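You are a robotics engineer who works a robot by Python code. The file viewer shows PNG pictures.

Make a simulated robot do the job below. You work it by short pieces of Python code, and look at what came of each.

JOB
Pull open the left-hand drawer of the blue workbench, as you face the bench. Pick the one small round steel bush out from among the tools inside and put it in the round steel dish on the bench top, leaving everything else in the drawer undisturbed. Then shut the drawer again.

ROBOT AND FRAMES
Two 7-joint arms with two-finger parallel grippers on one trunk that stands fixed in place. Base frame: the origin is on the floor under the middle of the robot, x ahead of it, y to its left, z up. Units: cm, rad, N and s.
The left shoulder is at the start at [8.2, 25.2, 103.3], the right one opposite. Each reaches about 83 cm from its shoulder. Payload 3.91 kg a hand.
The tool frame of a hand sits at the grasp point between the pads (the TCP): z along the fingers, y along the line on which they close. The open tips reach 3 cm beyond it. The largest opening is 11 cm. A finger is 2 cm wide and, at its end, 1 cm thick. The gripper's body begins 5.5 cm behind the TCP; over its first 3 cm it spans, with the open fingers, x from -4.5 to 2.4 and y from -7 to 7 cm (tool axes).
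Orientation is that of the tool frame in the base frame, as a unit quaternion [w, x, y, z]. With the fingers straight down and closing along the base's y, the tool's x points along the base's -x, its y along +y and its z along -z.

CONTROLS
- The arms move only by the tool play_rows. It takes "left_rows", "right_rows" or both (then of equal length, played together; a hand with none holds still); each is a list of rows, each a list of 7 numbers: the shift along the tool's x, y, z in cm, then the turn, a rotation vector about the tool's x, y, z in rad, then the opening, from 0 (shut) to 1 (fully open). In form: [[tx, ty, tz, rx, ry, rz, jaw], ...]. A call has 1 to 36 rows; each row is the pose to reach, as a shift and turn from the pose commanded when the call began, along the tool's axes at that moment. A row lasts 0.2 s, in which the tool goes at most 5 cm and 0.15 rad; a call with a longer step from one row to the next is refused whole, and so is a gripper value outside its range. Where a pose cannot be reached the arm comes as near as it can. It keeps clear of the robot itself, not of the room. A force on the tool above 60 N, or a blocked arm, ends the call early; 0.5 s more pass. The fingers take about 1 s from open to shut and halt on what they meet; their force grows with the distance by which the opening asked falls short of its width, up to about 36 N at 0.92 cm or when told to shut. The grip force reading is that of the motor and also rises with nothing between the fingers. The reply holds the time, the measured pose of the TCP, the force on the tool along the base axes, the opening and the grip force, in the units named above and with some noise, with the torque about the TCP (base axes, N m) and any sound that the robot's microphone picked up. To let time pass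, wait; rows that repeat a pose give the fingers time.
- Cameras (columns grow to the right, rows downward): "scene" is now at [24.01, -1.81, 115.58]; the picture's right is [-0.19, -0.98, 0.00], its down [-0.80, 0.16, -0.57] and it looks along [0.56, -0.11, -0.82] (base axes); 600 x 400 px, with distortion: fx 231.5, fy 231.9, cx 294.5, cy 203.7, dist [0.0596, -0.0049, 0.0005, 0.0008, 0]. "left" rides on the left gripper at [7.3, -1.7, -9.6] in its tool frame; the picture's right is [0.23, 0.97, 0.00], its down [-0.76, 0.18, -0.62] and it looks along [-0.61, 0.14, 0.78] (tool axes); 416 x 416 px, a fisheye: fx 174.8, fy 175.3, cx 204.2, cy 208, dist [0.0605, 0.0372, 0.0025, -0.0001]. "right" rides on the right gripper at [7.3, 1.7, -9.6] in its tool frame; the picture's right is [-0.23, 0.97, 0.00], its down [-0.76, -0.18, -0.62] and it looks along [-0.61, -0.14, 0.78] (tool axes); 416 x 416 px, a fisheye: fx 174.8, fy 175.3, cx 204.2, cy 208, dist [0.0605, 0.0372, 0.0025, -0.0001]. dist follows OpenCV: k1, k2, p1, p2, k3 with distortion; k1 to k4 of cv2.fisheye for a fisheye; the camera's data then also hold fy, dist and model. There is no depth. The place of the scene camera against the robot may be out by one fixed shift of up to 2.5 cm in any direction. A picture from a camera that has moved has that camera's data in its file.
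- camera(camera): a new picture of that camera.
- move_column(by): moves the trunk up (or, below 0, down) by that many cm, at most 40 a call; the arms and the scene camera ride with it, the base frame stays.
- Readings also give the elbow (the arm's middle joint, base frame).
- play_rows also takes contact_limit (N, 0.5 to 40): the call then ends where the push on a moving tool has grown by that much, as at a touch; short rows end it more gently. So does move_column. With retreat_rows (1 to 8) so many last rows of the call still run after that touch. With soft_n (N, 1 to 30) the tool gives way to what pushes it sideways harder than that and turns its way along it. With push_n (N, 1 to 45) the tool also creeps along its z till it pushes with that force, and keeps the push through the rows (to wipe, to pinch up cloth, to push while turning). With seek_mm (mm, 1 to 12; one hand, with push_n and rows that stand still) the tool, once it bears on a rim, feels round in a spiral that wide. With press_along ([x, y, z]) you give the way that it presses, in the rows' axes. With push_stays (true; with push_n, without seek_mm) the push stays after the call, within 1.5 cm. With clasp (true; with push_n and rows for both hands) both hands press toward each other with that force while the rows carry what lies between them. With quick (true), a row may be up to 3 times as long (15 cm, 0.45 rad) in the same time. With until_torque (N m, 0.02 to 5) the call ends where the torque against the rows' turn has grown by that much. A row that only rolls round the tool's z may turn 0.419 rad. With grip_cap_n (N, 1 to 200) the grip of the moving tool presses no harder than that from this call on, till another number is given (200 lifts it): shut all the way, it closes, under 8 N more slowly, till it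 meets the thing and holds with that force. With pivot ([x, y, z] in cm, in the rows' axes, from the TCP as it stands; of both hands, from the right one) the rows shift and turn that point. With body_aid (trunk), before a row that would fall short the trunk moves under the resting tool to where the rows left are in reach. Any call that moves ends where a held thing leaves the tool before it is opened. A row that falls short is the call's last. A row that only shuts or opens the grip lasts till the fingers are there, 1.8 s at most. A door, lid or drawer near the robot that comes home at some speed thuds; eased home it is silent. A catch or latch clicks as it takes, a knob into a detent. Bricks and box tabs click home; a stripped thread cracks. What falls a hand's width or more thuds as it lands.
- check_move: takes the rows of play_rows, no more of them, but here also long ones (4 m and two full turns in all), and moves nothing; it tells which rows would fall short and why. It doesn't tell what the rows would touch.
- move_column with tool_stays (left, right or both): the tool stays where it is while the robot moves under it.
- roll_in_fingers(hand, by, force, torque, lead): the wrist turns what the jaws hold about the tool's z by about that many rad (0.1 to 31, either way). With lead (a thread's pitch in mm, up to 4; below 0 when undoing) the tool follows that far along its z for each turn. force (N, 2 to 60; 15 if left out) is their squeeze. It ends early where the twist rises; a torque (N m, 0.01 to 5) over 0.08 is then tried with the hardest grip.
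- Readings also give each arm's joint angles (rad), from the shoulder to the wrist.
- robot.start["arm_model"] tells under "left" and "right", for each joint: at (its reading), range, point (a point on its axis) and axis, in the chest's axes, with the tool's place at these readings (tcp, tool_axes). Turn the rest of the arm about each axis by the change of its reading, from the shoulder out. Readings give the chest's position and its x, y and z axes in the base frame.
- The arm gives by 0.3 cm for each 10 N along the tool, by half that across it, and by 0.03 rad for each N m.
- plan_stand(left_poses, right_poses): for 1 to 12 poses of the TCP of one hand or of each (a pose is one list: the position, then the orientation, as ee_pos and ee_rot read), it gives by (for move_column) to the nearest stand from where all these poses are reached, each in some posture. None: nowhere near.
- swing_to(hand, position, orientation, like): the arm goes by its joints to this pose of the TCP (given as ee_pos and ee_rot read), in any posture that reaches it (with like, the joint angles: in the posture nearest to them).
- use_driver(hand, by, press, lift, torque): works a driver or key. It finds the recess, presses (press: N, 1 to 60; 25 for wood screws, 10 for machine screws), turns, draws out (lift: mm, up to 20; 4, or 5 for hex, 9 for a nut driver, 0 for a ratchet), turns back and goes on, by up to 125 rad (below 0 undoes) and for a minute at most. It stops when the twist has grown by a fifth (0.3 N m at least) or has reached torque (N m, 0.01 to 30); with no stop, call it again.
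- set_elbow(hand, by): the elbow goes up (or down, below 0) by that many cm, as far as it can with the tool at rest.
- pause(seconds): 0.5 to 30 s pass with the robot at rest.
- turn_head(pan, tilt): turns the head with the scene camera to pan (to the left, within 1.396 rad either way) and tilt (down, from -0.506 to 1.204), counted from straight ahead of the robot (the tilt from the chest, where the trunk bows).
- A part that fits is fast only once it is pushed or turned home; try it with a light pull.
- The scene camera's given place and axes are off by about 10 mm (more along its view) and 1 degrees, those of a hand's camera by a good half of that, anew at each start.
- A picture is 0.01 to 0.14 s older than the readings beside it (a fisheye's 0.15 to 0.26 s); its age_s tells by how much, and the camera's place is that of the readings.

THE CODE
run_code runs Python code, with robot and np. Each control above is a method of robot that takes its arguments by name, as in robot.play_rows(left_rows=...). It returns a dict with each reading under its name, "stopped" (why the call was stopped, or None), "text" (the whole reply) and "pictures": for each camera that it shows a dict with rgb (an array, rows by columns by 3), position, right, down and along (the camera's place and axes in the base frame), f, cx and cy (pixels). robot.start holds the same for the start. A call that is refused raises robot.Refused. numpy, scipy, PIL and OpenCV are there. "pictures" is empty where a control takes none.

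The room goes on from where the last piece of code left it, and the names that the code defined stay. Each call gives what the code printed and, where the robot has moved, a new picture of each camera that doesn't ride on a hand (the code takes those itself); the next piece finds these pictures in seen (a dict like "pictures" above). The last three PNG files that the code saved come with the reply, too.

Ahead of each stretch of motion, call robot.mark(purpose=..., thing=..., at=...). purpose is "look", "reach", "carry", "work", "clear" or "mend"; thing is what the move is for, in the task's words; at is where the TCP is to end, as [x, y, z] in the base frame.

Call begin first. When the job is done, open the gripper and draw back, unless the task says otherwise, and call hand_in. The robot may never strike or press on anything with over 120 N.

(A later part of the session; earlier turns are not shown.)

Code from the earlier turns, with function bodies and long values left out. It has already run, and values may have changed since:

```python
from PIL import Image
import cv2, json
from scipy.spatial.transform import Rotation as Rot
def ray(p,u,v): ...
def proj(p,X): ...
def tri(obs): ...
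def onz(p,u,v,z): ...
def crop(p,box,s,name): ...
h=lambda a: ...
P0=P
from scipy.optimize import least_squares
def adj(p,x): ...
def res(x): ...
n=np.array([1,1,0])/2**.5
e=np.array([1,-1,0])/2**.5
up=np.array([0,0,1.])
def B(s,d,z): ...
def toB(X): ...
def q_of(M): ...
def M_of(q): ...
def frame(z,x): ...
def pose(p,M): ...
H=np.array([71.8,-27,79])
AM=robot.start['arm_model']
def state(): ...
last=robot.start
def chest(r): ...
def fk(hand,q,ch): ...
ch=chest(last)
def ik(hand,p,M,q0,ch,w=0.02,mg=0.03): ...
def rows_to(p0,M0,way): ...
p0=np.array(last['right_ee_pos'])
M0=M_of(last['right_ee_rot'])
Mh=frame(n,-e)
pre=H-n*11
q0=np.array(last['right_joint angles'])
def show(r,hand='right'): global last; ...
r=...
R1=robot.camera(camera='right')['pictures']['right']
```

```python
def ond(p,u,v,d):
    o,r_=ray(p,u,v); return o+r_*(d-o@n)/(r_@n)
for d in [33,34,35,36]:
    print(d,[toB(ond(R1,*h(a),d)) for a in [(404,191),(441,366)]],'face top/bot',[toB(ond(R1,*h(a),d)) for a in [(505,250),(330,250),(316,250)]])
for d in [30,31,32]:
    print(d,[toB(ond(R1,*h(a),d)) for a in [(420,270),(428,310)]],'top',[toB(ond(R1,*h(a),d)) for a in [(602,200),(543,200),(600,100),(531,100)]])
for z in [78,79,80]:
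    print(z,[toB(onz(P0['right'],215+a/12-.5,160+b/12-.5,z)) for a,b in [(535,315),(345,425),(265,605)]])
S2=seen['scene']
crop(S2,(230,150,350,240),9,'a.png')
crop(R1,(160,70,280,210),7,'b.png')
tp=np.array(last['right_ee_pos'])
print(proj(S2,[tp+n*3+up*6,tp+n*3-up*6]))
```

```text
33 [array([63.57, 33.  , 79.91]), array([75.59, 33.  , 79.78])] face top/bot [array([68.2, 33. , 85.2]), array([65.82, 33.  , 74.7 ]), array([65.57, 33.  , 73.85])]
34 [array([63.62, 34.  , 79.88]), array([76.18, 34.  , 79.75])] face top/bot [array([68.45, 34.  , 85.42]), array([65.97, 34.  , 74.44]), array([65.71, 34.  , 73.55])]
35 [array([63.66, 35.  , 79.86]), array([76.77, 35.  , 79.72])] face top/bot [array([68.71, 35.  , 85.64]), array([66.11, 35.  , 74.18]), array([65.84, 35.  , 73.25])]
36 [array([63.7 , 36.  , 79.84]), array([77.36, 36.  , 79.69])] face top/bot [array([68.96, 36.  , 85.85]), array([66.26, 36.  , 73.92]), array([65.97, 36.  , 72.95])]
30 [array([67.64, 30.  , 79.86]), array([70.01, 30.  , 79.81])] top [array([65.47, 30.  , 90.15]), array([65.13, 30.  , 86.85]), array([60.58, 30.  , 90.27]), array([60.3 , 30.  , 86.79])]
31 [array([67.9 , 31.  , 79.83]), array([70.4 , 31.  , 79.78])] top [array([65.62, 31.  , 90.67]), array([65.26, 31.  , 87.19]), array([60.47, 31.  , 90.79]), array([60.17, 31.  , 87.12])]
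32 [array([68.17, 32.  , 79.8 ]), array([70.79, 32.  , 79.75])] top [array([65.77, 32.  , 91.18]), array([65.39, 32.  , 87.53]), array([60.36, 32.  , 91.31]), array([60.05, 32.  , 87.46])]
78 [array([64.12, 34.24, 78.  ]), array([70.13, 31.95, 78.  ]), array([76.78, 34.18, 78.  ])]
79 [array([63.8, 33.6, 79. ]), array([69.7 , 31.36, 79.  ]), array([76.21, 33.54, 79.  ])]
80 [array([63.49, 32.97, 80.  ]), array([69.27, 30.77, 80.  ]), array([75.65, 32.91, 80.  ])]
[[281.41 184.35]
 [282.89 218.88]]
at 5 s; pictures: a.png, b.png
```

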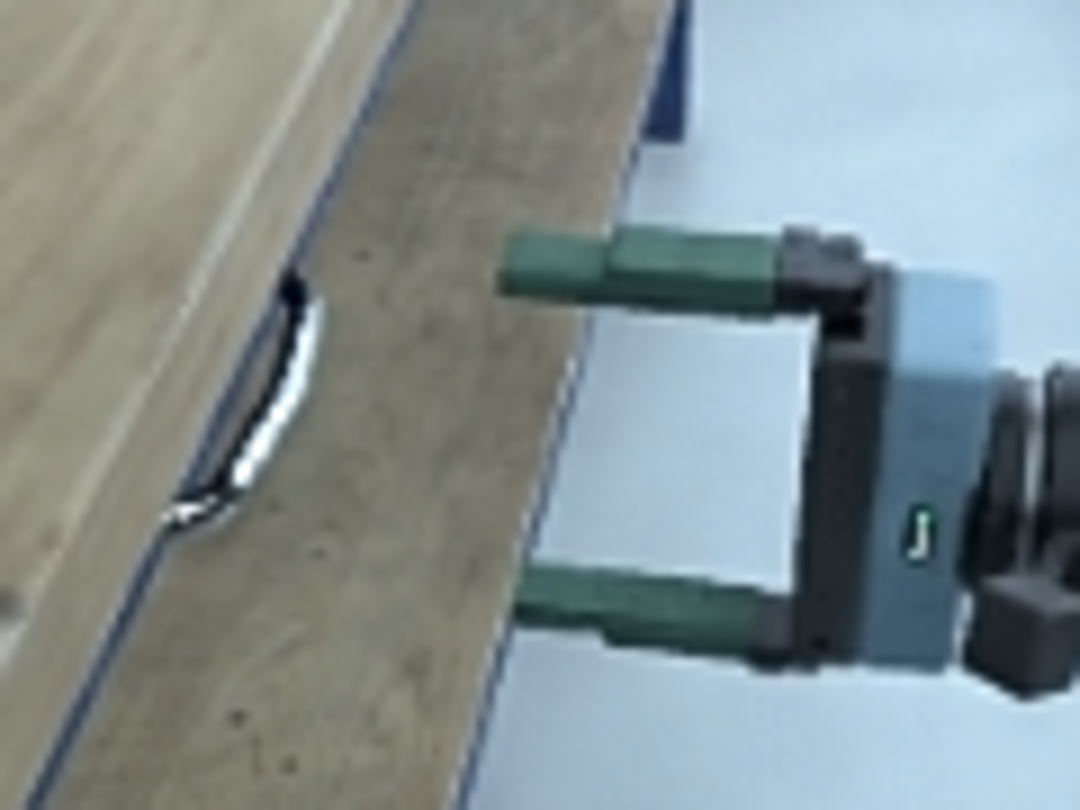

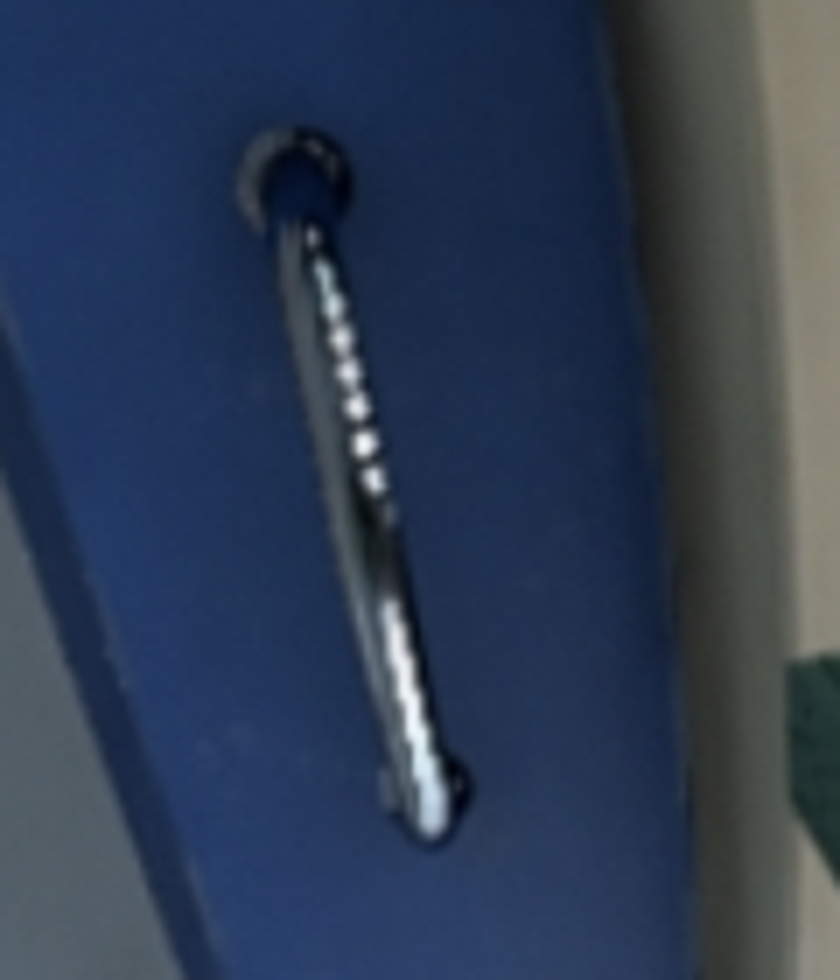

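```python
from scipy.spatial.transform import Slerp
def cur(hand): return np.array(last[hand+'_ee_pos']),M_of(last[hand+'_ee_rot'])
def ease(t): return t*t*(3-2*t)
def line(p0,M0,j0,p1,M1,j1,N,jf=1.0):
    rv=Rot.from_matrix(M0.T@M1).as_rotvec(); out=[]
    for i in range(1,N+1):
        t=ease(i/N); out.append((p0+(np.array(p1)-p0)*t,M0@Rot.from_rotvec(rv*t).as_matrix(),j0+(j1-j0)*min(1,i/N/jf)))
    return out
fl=lambda a:[float(v) for v in a]
G=B(69.8,29.9,79.8)
p0,M0=cur('right')
robot.mark(purpose="reach",thing="handle of the left-hand drawer",at=fl(G))
way=line(p0,M0,1.0,G,Mh,0.35,9,jf=0.45)
r=robot.play_rows(right_rows=rows_to(p0,M0,way)); show(r)
R2=robot.camera(camera='right')['pictures']['right']
crop(R2,(0,0,416,416),2,'a.png')
```

```text
stopped None | t 7.6 | pos [70.55, -28.33, 79.75] B [69.92 29.85 79.75] | rot [0.271, 0.269, 0.653, 0.654] | F [-0.5, -0.1, 0.0] | T [-0.03, 0.02, -0.01] | open 3.79 0.1 | q [1.22, 0.639, -0.531, 1.159, 2.391, -0.654, -0.035] | elbow [26.79, -43.67, 82.56] | chest [6.56, 0.05, 104.47]
{"right joints allow a turn about the tool's z of": [3.316, -3.142]}
at 8 s; pictures: scene, a.png
```

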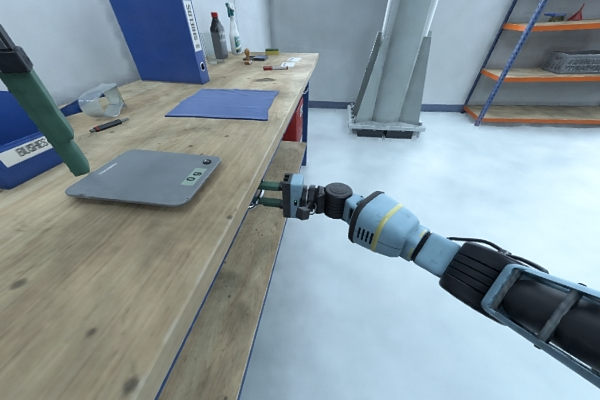

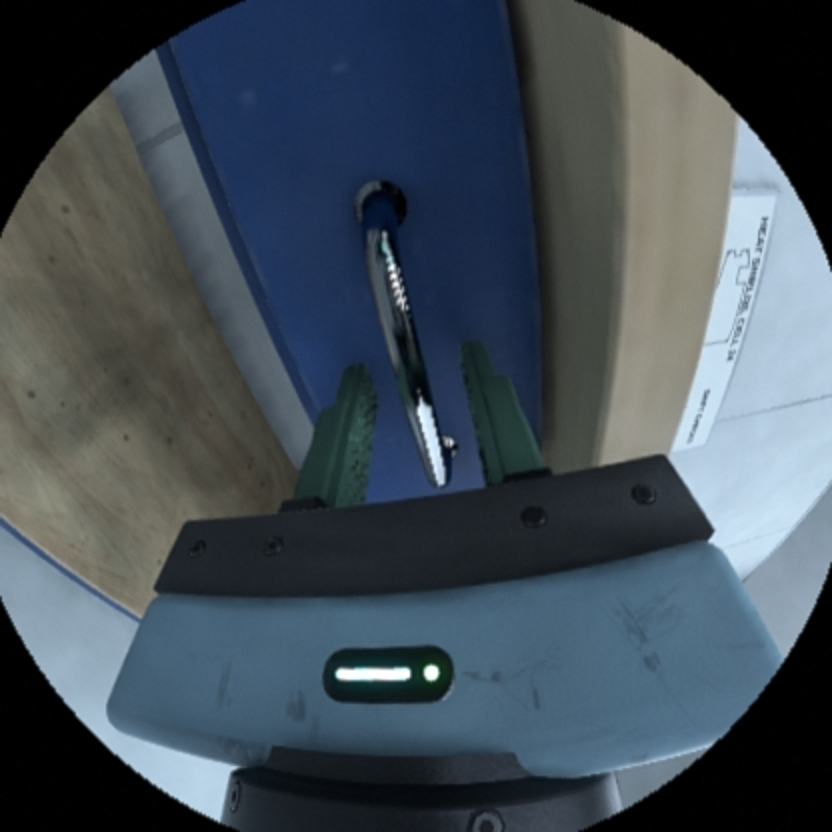

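```python
print([ (toB(t[0]),t[1]) for t in [tri([(R1,*h((404,191))),(R2,*h((381,205)))]),tri([(R1,*h((441,366))),(R2,*h((441,445)))])]])
r=robot.play_rows(right_rows=[[0,0,0,0,0,0,0]]); show(r)
print(robot.check_move(right_rows=[[0,0,-d,0,0,0,0] for d in [10,20,25,30,35]])['text'])
```

```text
[(array([63.89, 39.12, 79.78]), [0.06, 0.06]), (array([77.36, 35.93, 79.91]), [0.22, 0.22])]
stopped None | t 8.3 | pos [70.44, -28.35, 79.72] B [69.86 29.76 79.72] | rot [0.273, 0.271, 0.652, 0.653] | F [-0.1, 0.6, 1.5] | T [0.05, 0.03, 0.01] | open 1.13 36.2 | q [1.215, 0.641, -0.529, 1.171, 2.389, -0.639, -0.031] | elbow [26.4, -43.64, 82.25] | chest [6.55, 0.06, 104.47]
{'left_mean force': [0.1, -0.27, 0.09], 'right_mean force': [0.24, 0.29, 0.77], "right joints allow a turn about the tool's z of": [3.316, -3.142]}
every row is in reach
at 8 s; pictures: scene
```

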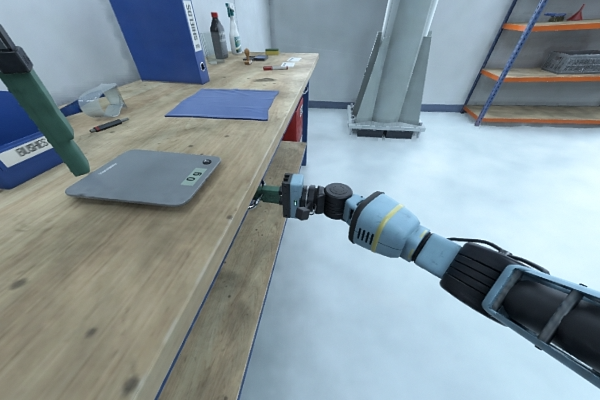

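```python
G0=np.array(last['right_ee_pos'])
D=28
robot.mark(purpose="work",thing="left-hand drawer",at=fl(G0-n*D))
N=24
r=robot.play_rows(right_rows=[[0,0,-D*ease(i/N),0,0,0,0] for i in range(1,N+1)],soft_n=6,contact_limit=30); show(r)
S3=robot.camera(camera='scene')['pictures']['scene']
crop(S3,(200,110,440,350),5,'a.png')
R3=robot.camera(camera='right')['pictures']['right']
crop(R3,(0,0,416,416),2,'b.png')
L3=robot.camera(camera='left')['pictures']['left']
crop(L3,(0,0,416,416),2,'c.png')
```

```text
stopped None | t 20.1 | pos [50.81, -47.96, 79.79] B [69.84  2.02 79.79] | rot [0.274, 0.272, 0.651, 0.653] | F [2.8, 1.8, 2.3] | T [0.09, -0.12, 0.01] | open 1.13 36.1 | q [0.419, 0.986, 0.143, 1.445, 2.663, -0.969, -0.152] | elbow [7.75, -53.6, 85.0] | chest [6.58, 0.08, 104.47]
{"right joints allow a turn about the tool's z of": [3.142, -3.142]}
at 20 s; pictures: scene, a.png, b.png, c.png
```

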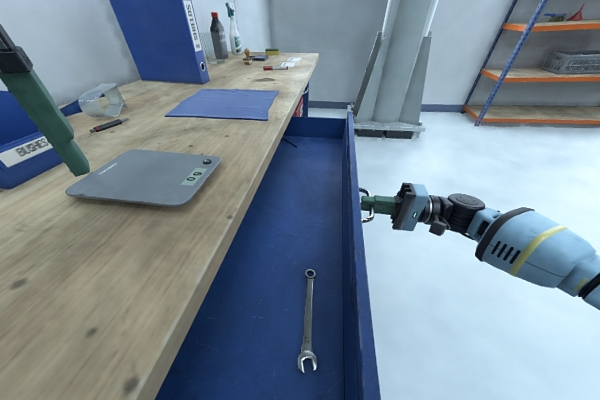

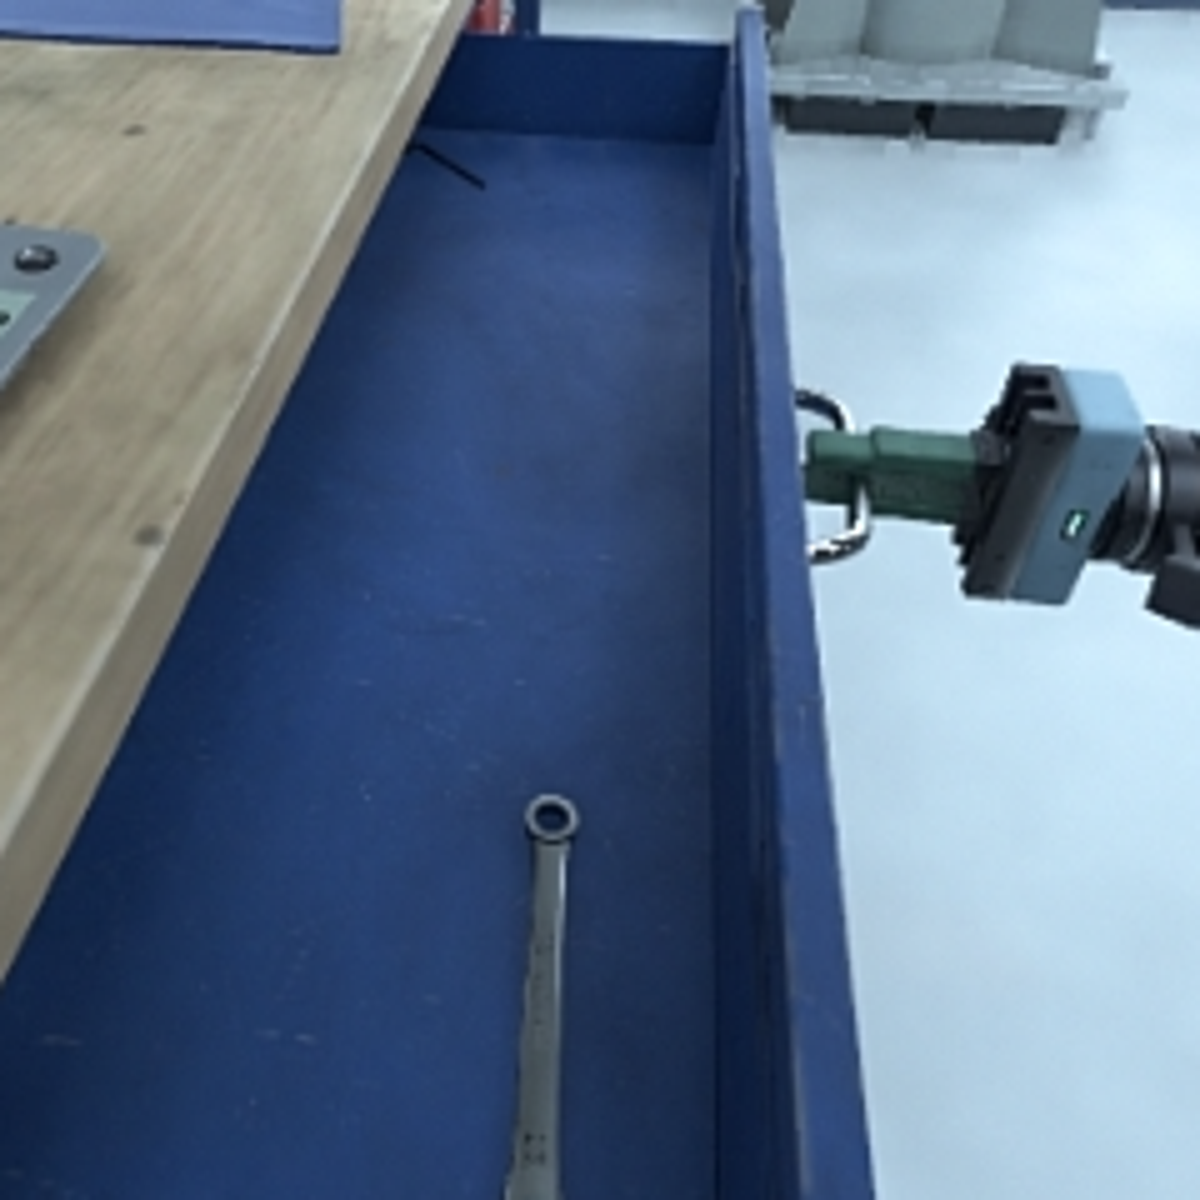

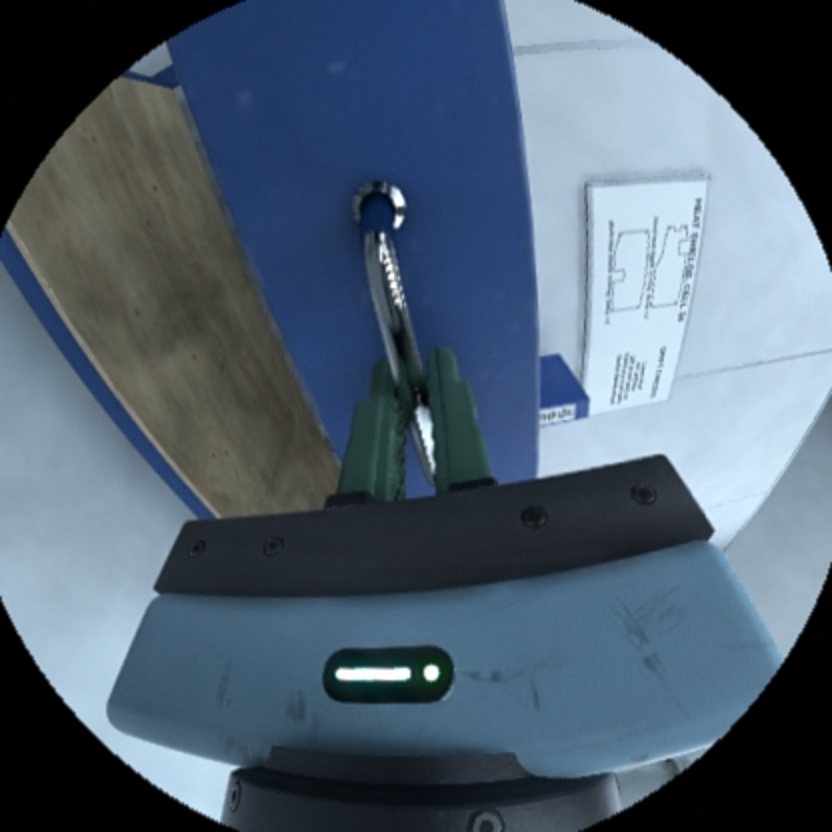

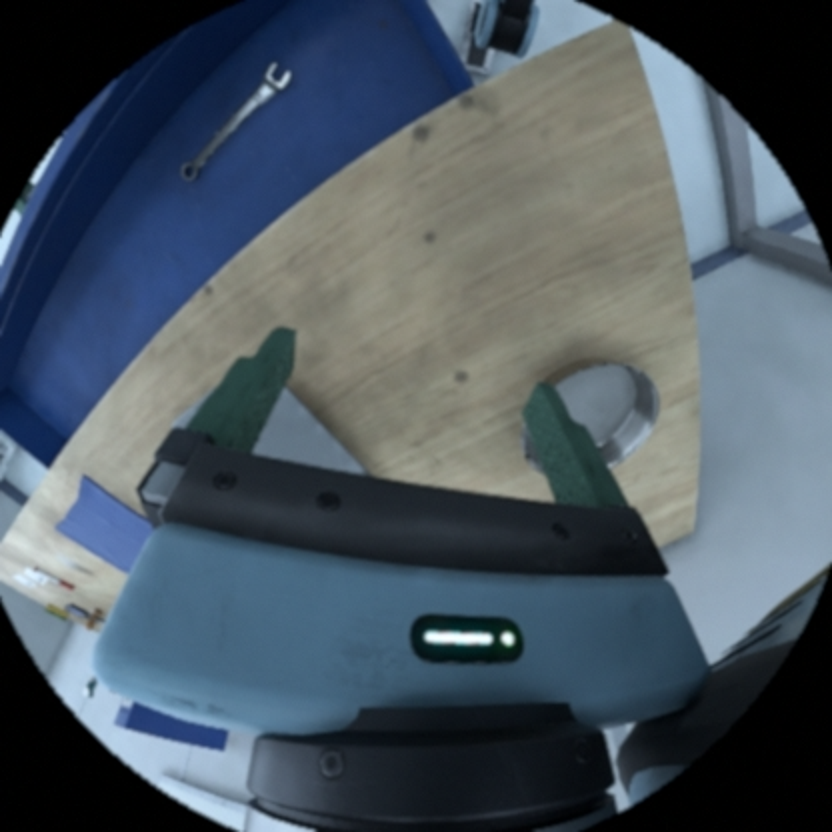

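```python
t=robot.check_move(right_rows=[[0,0,-d,0,0,0,0] for d in [5,10,15]])['text']; print(t)
if 'every row' in t:
    D=15;N=16
    robot.mark(purpose="work",thing="left-hand drawer",at=fl(cur('right')[0]-n*D))
    r=robot.play_rows(right_rows=[[0,0,-D*ease(i/N),0,0,0,0] for i in range(1,N+1)],soft_n=6,contact_limit=12); show(r)
    S3=robot.camera(camera='scene')['pictures']['scene']
    crop(S3,(140,100,500,400),3,'a.png')
    L3=robot.camera(camera='left')['pictures']['left']
    crop(L3,(0,0,416,416),2,'c.png')
```

```text
every row is in reach
stopped None | t 26.8 | pos [40.25, -58.59, 79.98] B [ 69.89 -12.97  79.98] | rot [0.274, 0.271, 0.652, 0.654] | F [3.3, 3.5, 2.0] | T [0.02, 0.05, -0.15] | open 1.13 36.1 | q [0.117, 0.993, 0.506, 1.244, 2.717, -1.342, -0.202] | elbow [2.97, -53.96, 87.12] | chest [6.59, 0.09, 104.46]
{"right joints allow a turn about the tool's z of": [3.142, -3.142]}
at 27 s; pictures: scene, a.png, c.png
```

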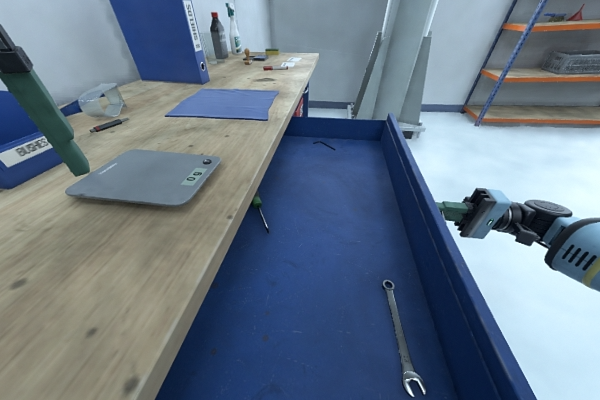

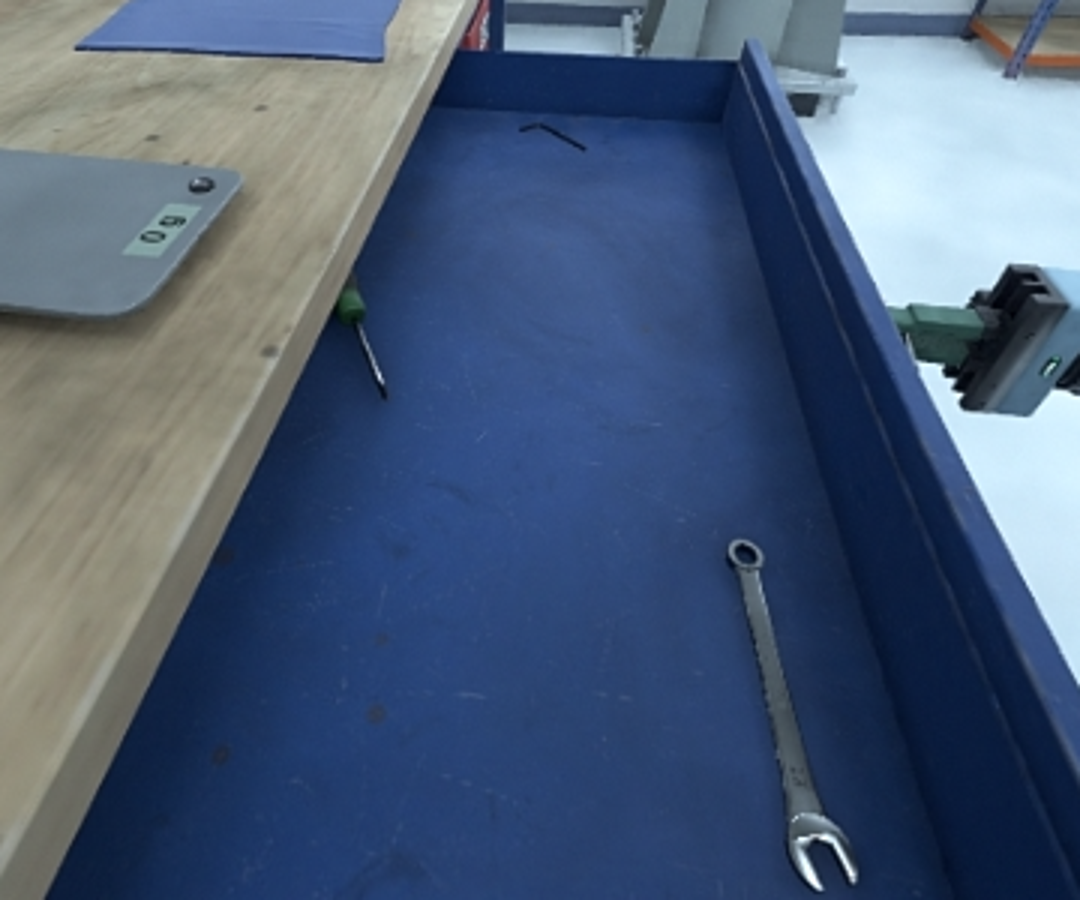

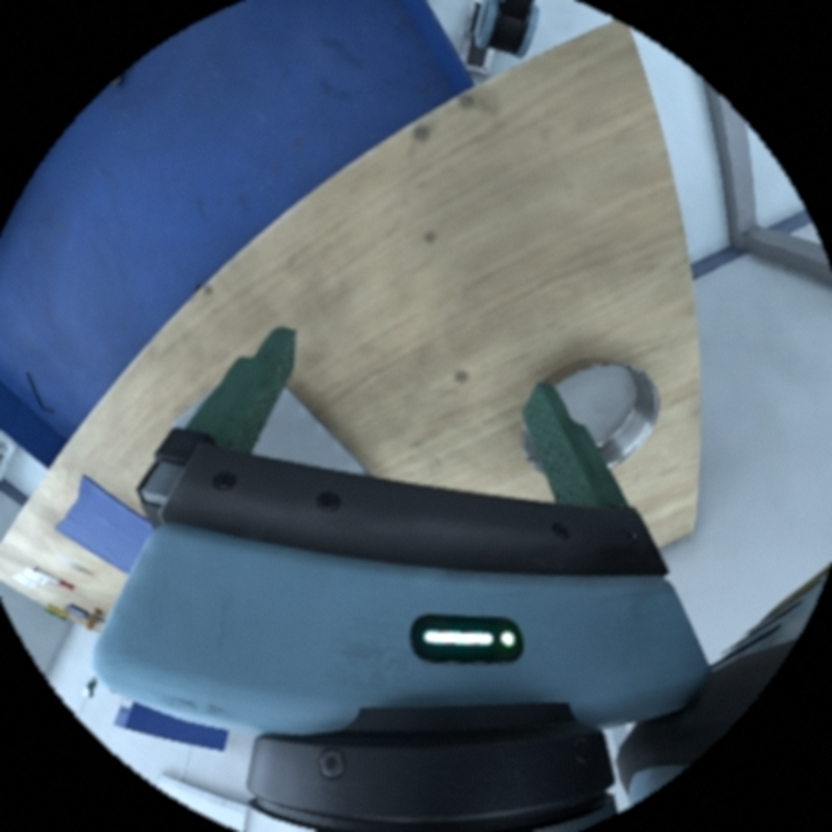

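```python
robot.mark(purpose="look",thing="small round steel bush",at=fl(cur('right')[0]))
r=robot.turn_head(pan=-0.7,tilt=1.15); show(r)
S4=robot.camera(camera='scene')['pictures']['scene']
crop(S4,(0,0,600,400),2,'a.png')
```

```text
stopped None | t 28.1 | pos [40.25, -58.6, 79.98] B [ 69.9  -12.98  79.98] | rot [0.274, 0.271, 0.652, 0.653] | F [4.0, 1.9, 1.6] | T [0.01, -0.01, -0.03] | open 1.13 36.3 | q [0.117, 0.993, 0.506, 1.246, 2.717, -1.34, -0.202] | elbow [2.71, -53.83, 87.0] | chest [6.59, 0.08, 104.46]
at 28 s; pictures: scene, a.png
```

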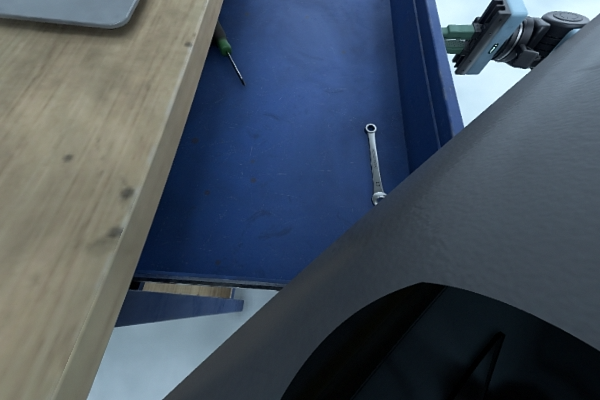

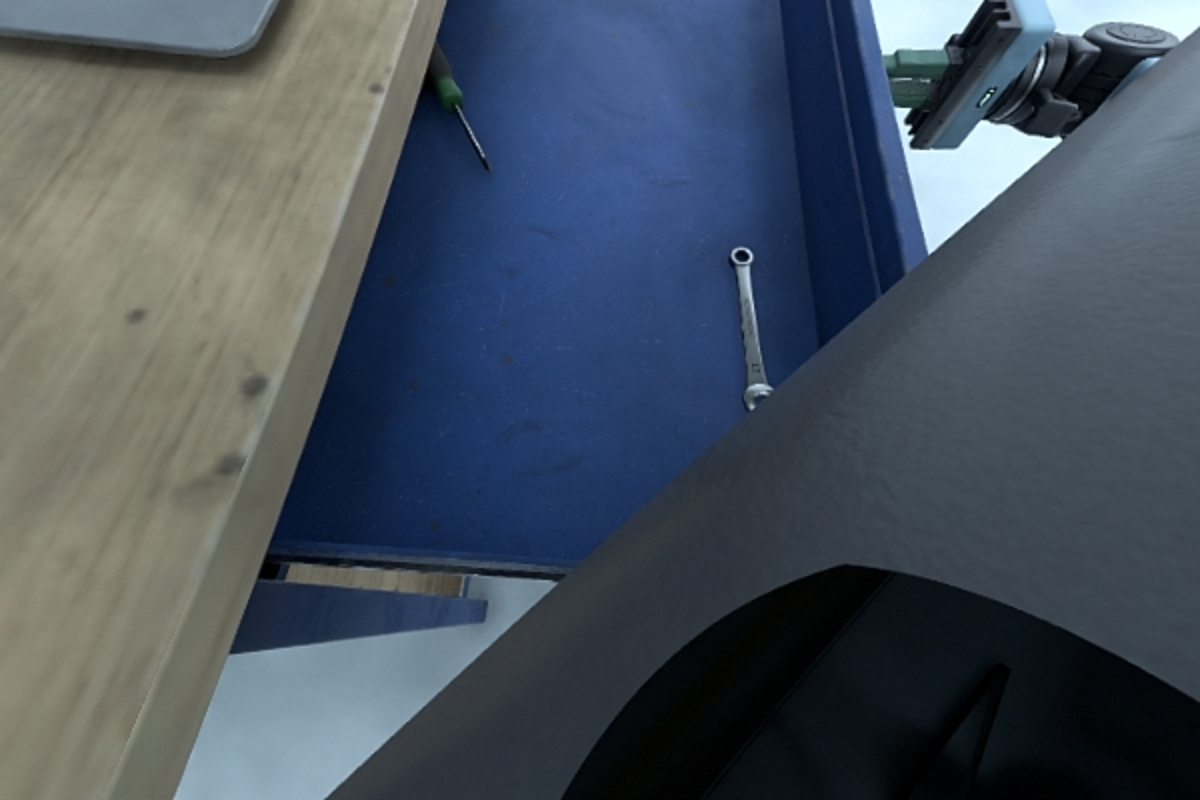

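```python
zf=75.3
print('bench back corner',toB(onz(L3,*h((695,532)),89.9)))
print('at 28 out, left cam top edge',[toB(onz(L3,*h(a),zf)) for a in [(285,2),(340,0),(398,0),(440,100),(190,171),(278,75),(120,150),(15,385)]])
print('ring end', toB(tri([(L3,*h((190,171))),(S3,200+551/5-.5,110+818/5-.5)])[0]))
def ortho(p,z,s0,s1,d0,d1,k):
    ss,dd=np.meshgrid(np.arange(s0,s1,1/k),np.arange(d1,d0,-1/k))
    X=ss.reshape(-1,1)*e+dd.reshape(-1,1)*n+up*z
    uv=proj(p,X).astype(np.float32)
    if p['model']!='fisheye':
        v=X-p['position']; bad=(v@p['along'])/np.linalg.norm(v,axis=1)<0.45; uv[bad]=-10
    return cv2.remap(p['rgb'],uv[:,0].reshape(ss.shape),uv[:,1].reshape(ss.shape),cv2.INTER_CUBIC)
def grid(im,s0,s1,d0,d1,k,st=10):
    im=im.copy()
    for s in range(int(np.ceil(s0/st))*st,int(s1),st):
        x=int((s-s0)*k); cv2.line(im,(x,0),(x,12),(255,255,0),1); cv2.putText(im,str(s),(x+2,24),0,.45,(255,255,0),1)
        for d in range(int(np.ceil(d0/st))*st,int(d1),st): cv2.circle(im,(x,int((d1-d)*k)),1,(255,255,0),-1)
    for d in range(int(np.ceil(d0/st))*st,int(d1),st):
        y=int((d1-d)*k); cv2.putText(im,str(d),(2,y+4),0,.45,(255,255,0),1)
    return im
bx=(10,130,-15,45,8)
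Image.fromarray(np.vstack([grid(ortho(p,zf,*bx),*bx) for p in [S3,S4,L3]])).save('a.png')
```

```text
bench back corner [ 10.42 104.44  89.9 ]
at 28 out, left cam top edge [array([30.9 , 10.91, 75.3 ]), array([26.41, 14.18, 75.3 ]), array([21.72, 17.39, 75.3 ]), array([23.31, 28.06, 75.3 ]), array([50.52, 17.2 , 75.3 ]), array([35.79, 16.3 , 75.3 ]), array([56.06,  8.76, 75.3 ]), array([112.48,  12.21,  75.3 ])]
ring end [54.19 14.59 69.83]
at 28 s; pictures: a.png
```

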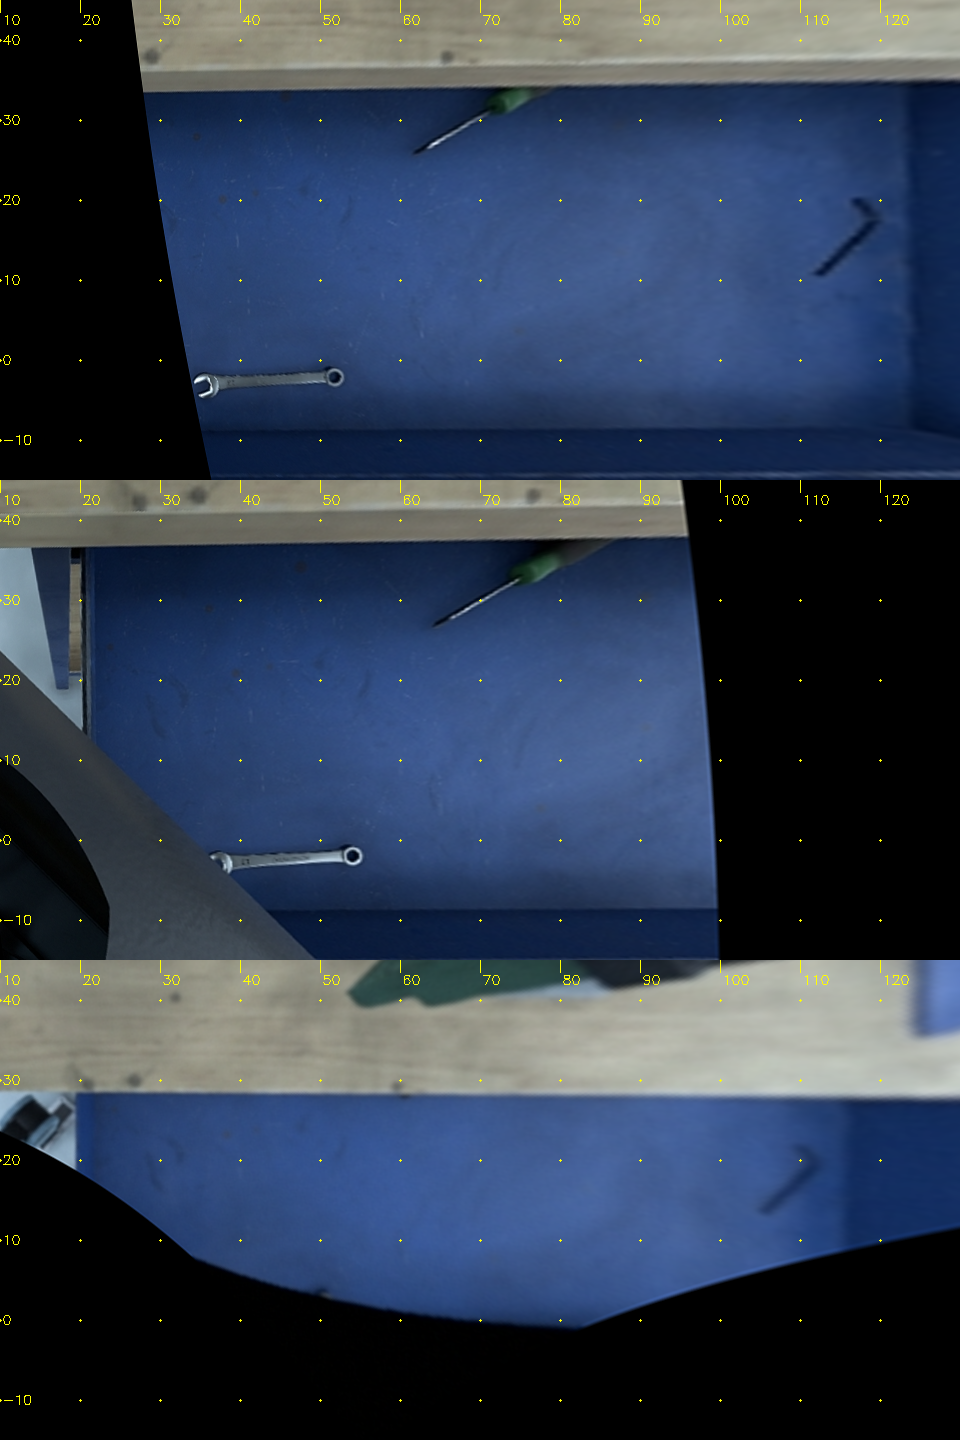

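```python
t=robot.check_move(right_rows=[[0,0,-d,0,0,0,0] for d in [4,8,10,12,14,16]])['text']; print(t)
q=np.array(last['right_joint angles']); ch=chest(last)
for d in [4,8,12,15]:
    q,er=ik('right',cur('right')[0]-n*d,Mh,q,ch); print(d,q,round(er,2),toB(fk('right',q,ch)[2][3]))
```

```text
every row is in reach
4 [ 0.08  1.01  0.56  1.14  2.73 -1.46 -0.22] 0.0 [ 40.06 -36.54  87.86]
8 [ 0.07  1.03  0.58  1.01  2.74 -1.59 -0.25] 0.0 [ 40.42 -36.72  88.55]
12 [ 0.1   1.07  0.57  0.83  2.75 -1.73 -0.28] 0.0 [ 41.45 -36.42  89.28]
15 [ 0.18  1.11  0.52  0.65  2.74 -1.86 -0.31] 0.0 [ 42.96 -35.58  89.85]
at 28 s; pictures: scene
```

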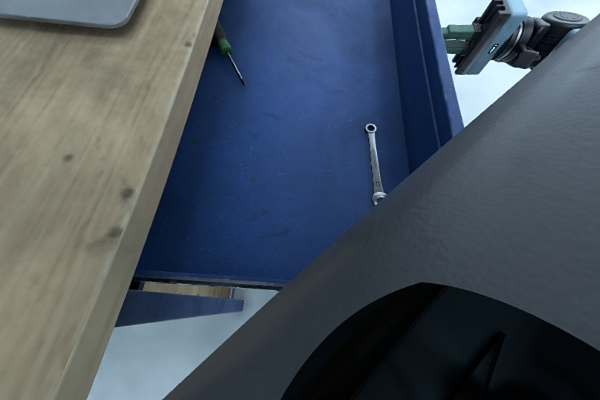

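```python
D=12;N=14
robot.mark(purpose="work",thing="left-hand drawer",at=fl(cur('right')[0]-n*D))
r=robot.play_rows(right_rows=[[0,0,-D*ease(i/N),0,0,0,0] for i in range(1,N+1)],soft_n=6,contact_limit=10); show(r)
S5=robot.camera(camera='scene')['pictures']['scene']
crop(S5,(0,0,600,400),2,'a.png')
L5=robot.camera(camera='left')['pictures']['left']
crop(L5,(0,0,416,416),2,'c.png')
```

```text
stopped stopped in row 11 (right hand): the force on the tool changed by as much as was asked; the commanded pose now lies on the row's line, as far along as the tool got | t 32.6 | pos [34.02, -64.73, 79.88] B [ 69.83 -21.72  79.88] | rot [0.273, 0.272, 0.652, 0.653] | F [1.7, 0.8, -0.3] | T [0.04, -0.05, 0.03] | open 1.13 35.4 | q [0.086, 1.019, 0.602, 0.99, 2.719, -1.607, -0.237] | elbow [2.53, -54.64, 87.94] | chest [6.61, 0.09, 104.46]
{"right joints allow a turn about the tool's z of": [3.316, -2.967], 'stopped in row 11 (right hand)': "the force on the tool changed by as much as was asked; the commanded pose now lies on the row's line, as far along as the tool got"}
at 33 s; pictures: scene, a.png, c.png
```

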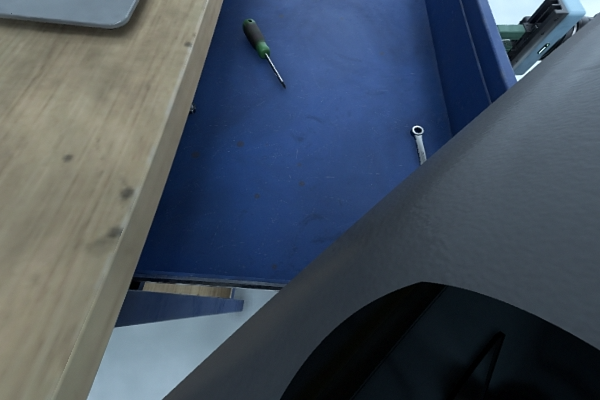

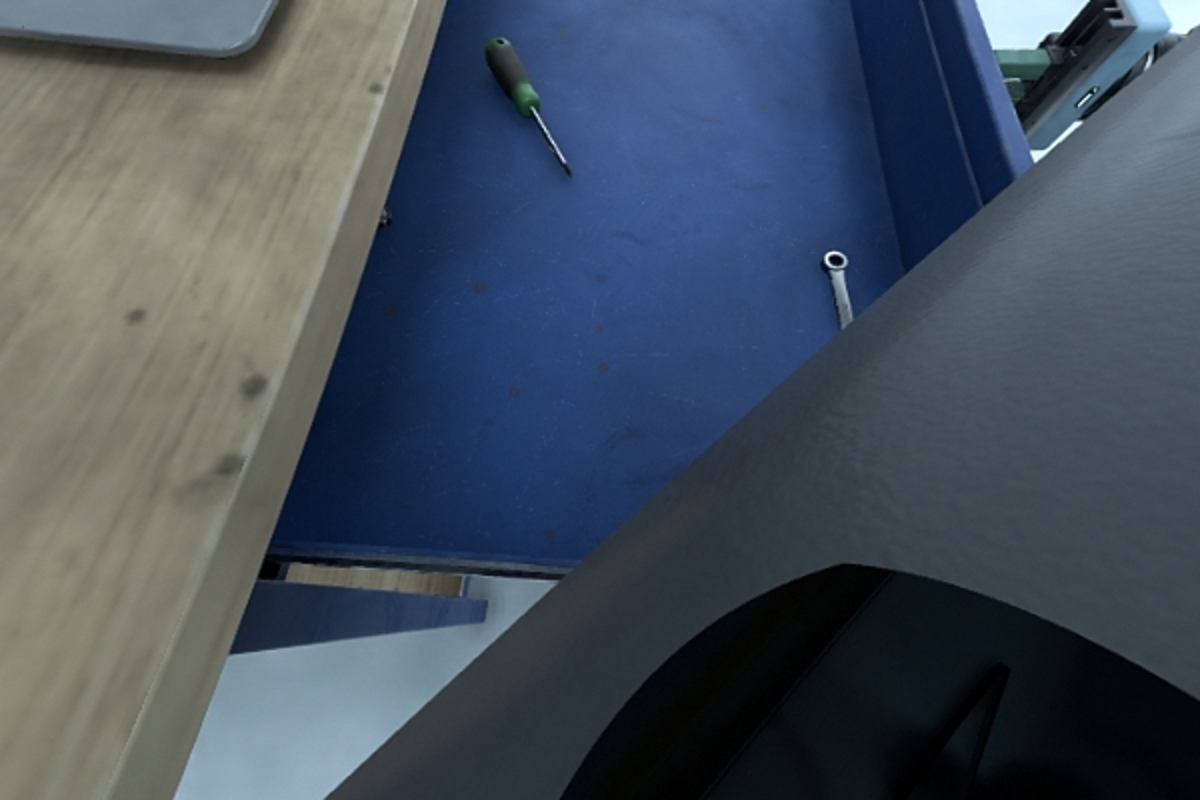

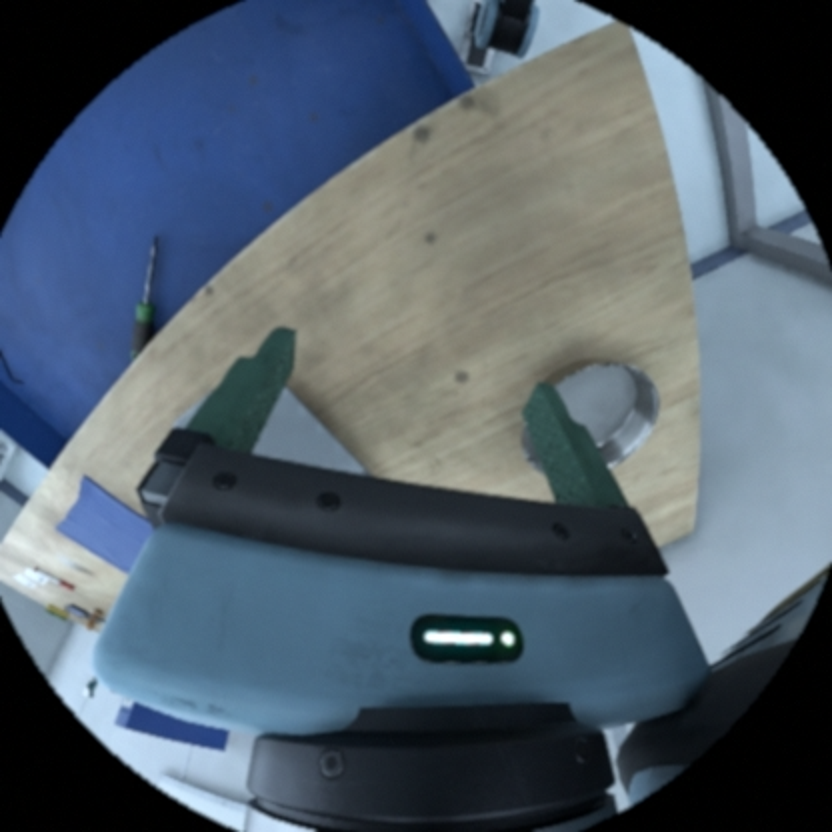

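```python
def avg(cam,k=6):
    ps=[robot.camera(camera=cam)['pictures'][cam] for i in range(k)]
    p=dict(ps[-1]); p['rgb']=np.mean([q['rgb'].astype(float) for q in ps],0).round().astype(np.uint8); return p
def cropg(p,box,s,name,g=0.6):
    q=dict(p); q['rgb']=(255*(p['rgb']/255.)**g).astype(np.uint8); crop(q,box,s,name)
S5=avg('scene')
cropg(S5,(170,88,220,128),20,'a.png')
print(toB(onz(S5,193,108,76)),toB(S5['position']))
for z in [86.7]: print(toB(onz(S5,*h((378,228)),z)))
```

```text
[55.36 36.19 76.  ] [ 17.95  11.1  113.91]
[43.6  29.45 86.7 ]
at 33 s; pictures: a.png
```

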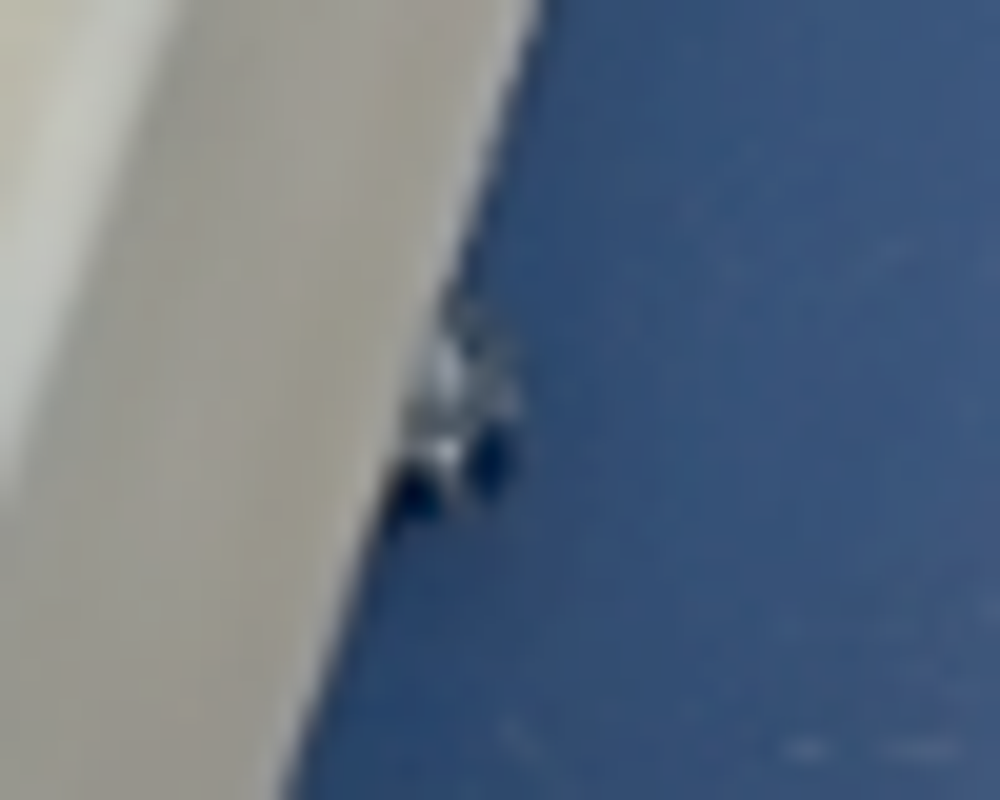

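```python
def bez(pts,t):
    pts=[np.array(p,float) for p in pts]
    while len(pts)>1: pts=[a+(b-a)*t for a,b in zip(pts[:-1],pts[1:])]
    return pts[0]
def curve(pts,M0,j0,M1,j1,N,jf=1.0,rf=(0,1)):
    rv=Rot.from_matrix(M0.T@M1).as_rotvec(); out=[]
    for i in range(1,N+1):
        t=ease(i/N); tr=ease(np.clip((i/N-rf[0])/(rf[1]-rf[0]),0,1))
        out.append((bez(pts,t),M0@Rot.from_rotvec(rv*tr).as_matrix(),j0+(j1-j0)*min(1,i/N/jf)))
    return out
def down(yaw,tilt):
    f=np.array([np.cos(yaw),np.sin(yaw),0]); return frame(f*np.sin(tilt)-up*np.cos(tilt),-f*np.cos(tilt)-up*np.sin(tilt))
p0,M0=cur('left')
Ml=down(0,0.42); T=B(35,20.5,93)
way=curve([p0,B(35,22,104),T],M0,1,Ml,1,12)
rowsL=rows_to(p0,M0,way)
print(robot.check_move(left_rows=rowsL)['text'])
def camat(hand,p,M):
    ref=P0[hand]; pr=np.array(robot.start[hand+'_ee_pos']); Mr=M_of(robot.start[hand+'_ee_rot']); q=dict(ref)
    q['position']=p+M@Mr.T@(ref['position']-pr)
    for k in ['right','down','along']: q[k]=M@Mr.T@ref[k]
    return q
c=camat('left',T,Ml); print(toB(c['position']))
print(2*proj(c,[B(55,37,76),B(23,45,76),B(115,45,76),B(70,45,76),B(25,14,76),B(25,-13,76)]))
print(ik('left',T,Ml,np.array(last['left_joint angles']),chest(last)))
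```

```text
left hand would fall short: row 4, 5, 6, 7, 8, 9, 10, 11, 12 (row 4: the arm would meet the robot's body; short by 0.4 cm and 0.0 rad; another posture of the arm reaches the last pose; with body_aid the robot looks for a place from which the rows are in reach)
[28.83 11.94 98.76]
[[ 358.09  380.89]
 [ 650.15  350.77]
 [ 201.07  457.61]
 [ 320.24  428.49]
 [ 545.97  -10.26]
 [ 127.03 -666.85]]
(array([ 2.3 , -0.1 , -1.46,  1.86, -1.81,  1.79, -1.22]), np.float64(3.001575670161447e-05))
at 33 s; pictures: scene
```

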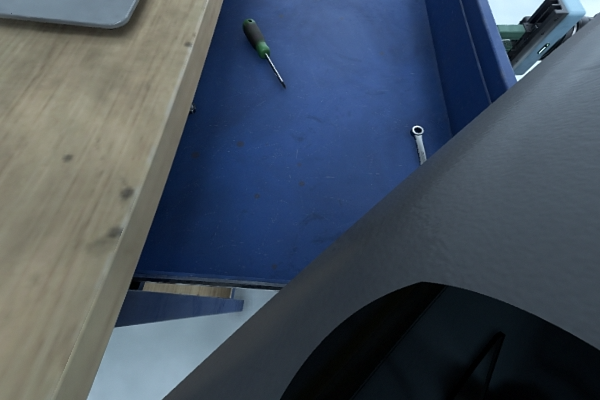

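```python
ch=chest(last); qL=np.array(last['left_joint angles'])
for yaw,tilt,T,mid in [(0,.42,B(35,20.5,93),B(35,34,97)),(-0.5,.42,B(35,20.5,93),B(35,30,99)),(-0.8,.5,B(38,20.5,93),B(35,30,99)),(-0.4,.6,B(38,20.5,93),B(35,30,99)),(0,.0,B(28,20.5,90),B(30,28,99)),(-0.8,.0,B(26,18,88),B(30,24,99))]:
    Ml=down(yaw,tilt); way=curve([p0,mid,T],M0,1,Ml,1,12)
    print(yaw,tilt,toB(T),robot.check_move(left_rows=rows_to(p0,M0,way))['text'])
    q,er=ik('left',T,Ml,qL,ch); print('    ',q,round(er,2),fk('left',q,ch)[2][3],fk('left',q,ch)[2][5])
```

```text
0 0.42 [35.  20.5 93. ] every row is in reach
     [ 2.3  -0.1  -1.46  1.86 -1.81  1.79 -1.22] 0.0 [ 40.77  19.1  108.07] [ 31.5  -10.25 110.35]
-0.5 0.42 [35.  20.5 93. ] every row is in reach
     [ 2.4   0.03 -1.54  1.96 -1.75  1.47 -1.67] 0.0 [ 40.68  23.2  111.23] [ 32.45  -6.53 110.35]
-0.8 0.5 [38.  20.5 93. ] every row is in reach
     [ 2.29  0.06 -1.48  1.93 -1.87  1.39 -2.04] 0.0 [ 41.39  24.3  107.68] [ 35.02  -5.83 109.67]
-0.4 0.6 [38.  20.5 93. ] every row is in reach
     [ 2.45 -0.03 -1.61  1.94 -1.93  1.44 -1.5 ] 0.0 [ 40.15  21.19 112.5 ] [ 31.49  -8.19 108.68]
0 0.0 [28.  20.5 90. ] every row is in reach
     [ 2.18  0.06 -1.41  1.96 -1.49  1.71 -1.23] 0.0 [ 41.66  24.33 104.49] [ 34.29  -5.3  109.  ]
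-0.8 0.0 [26. 18. 88.] every row is in reach
     [ 2.14  0.02 -1.44  2.04 -1.53  1.7  -1.92] 0.0 [ 41.61  23.07 102.82] [ 31.11  -5.65 107.  ]
at 33 s; pictures: scene
```

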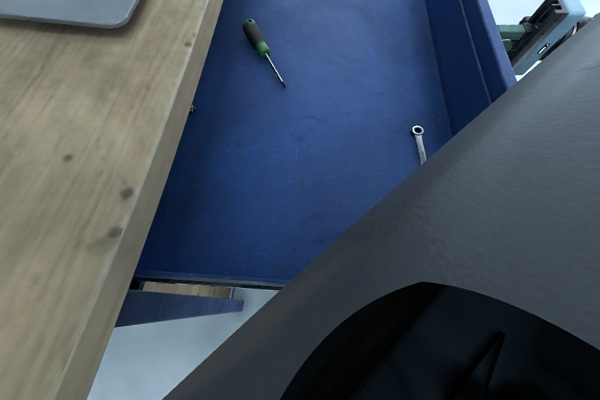

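```python
Ml=down(-0.1,0.42); T=B(35,20.5,93.5)
way=curve([p0,B(35,31,98.5),T],M0,1,Ml,1,12)
ok=True
for p,M,j in way:
    for sy in [-6.5,6.5]:
        b=toB(p+M@np.array([-1,sy,3]))
        if b[1]>28 and b[2]<91.5: ok=False; print('low',b)
t=robot.check_move(left_rows=rows_to(p0,M0,way))['text']; print(t,ok)
if ok and 'every row' in t:
    robot.mark(purpose="look",thing="small round steel bush",at=fl(T))
    r=robot.play_rows(left_rows=rows_to(p0,M0,way)); show(r,'left')
    L6=avg('left'); cropg(L6,(0,0,416,416),2,'a.png',0.7); cropg(L6,(80,130,340,260),5,'b.png',0.6)
```

```text
every row is in reach True
stopped None | t 35.4 | pos [39.23, -10.22, 93.48] B [34.97 20.51 93.48] | rot [0.209, 0.047, 0.977, -0.009] | F [-0.2, 0.0, 0.0] | T [-0.01, -0.04, 0.01] | open 10.99 0.1 | q [2.505, -0.063, -1.592, 1.883, -1.665, 1.545, -1.285] | elbow [39.34, 20.12, 114.4] | chest [6.54, -0.03, 104.27]
{"left joints allow a turn about the tool's z of": [1.571, -4.363]}
at 35 s; pictures: scene, a.png, b.png
```

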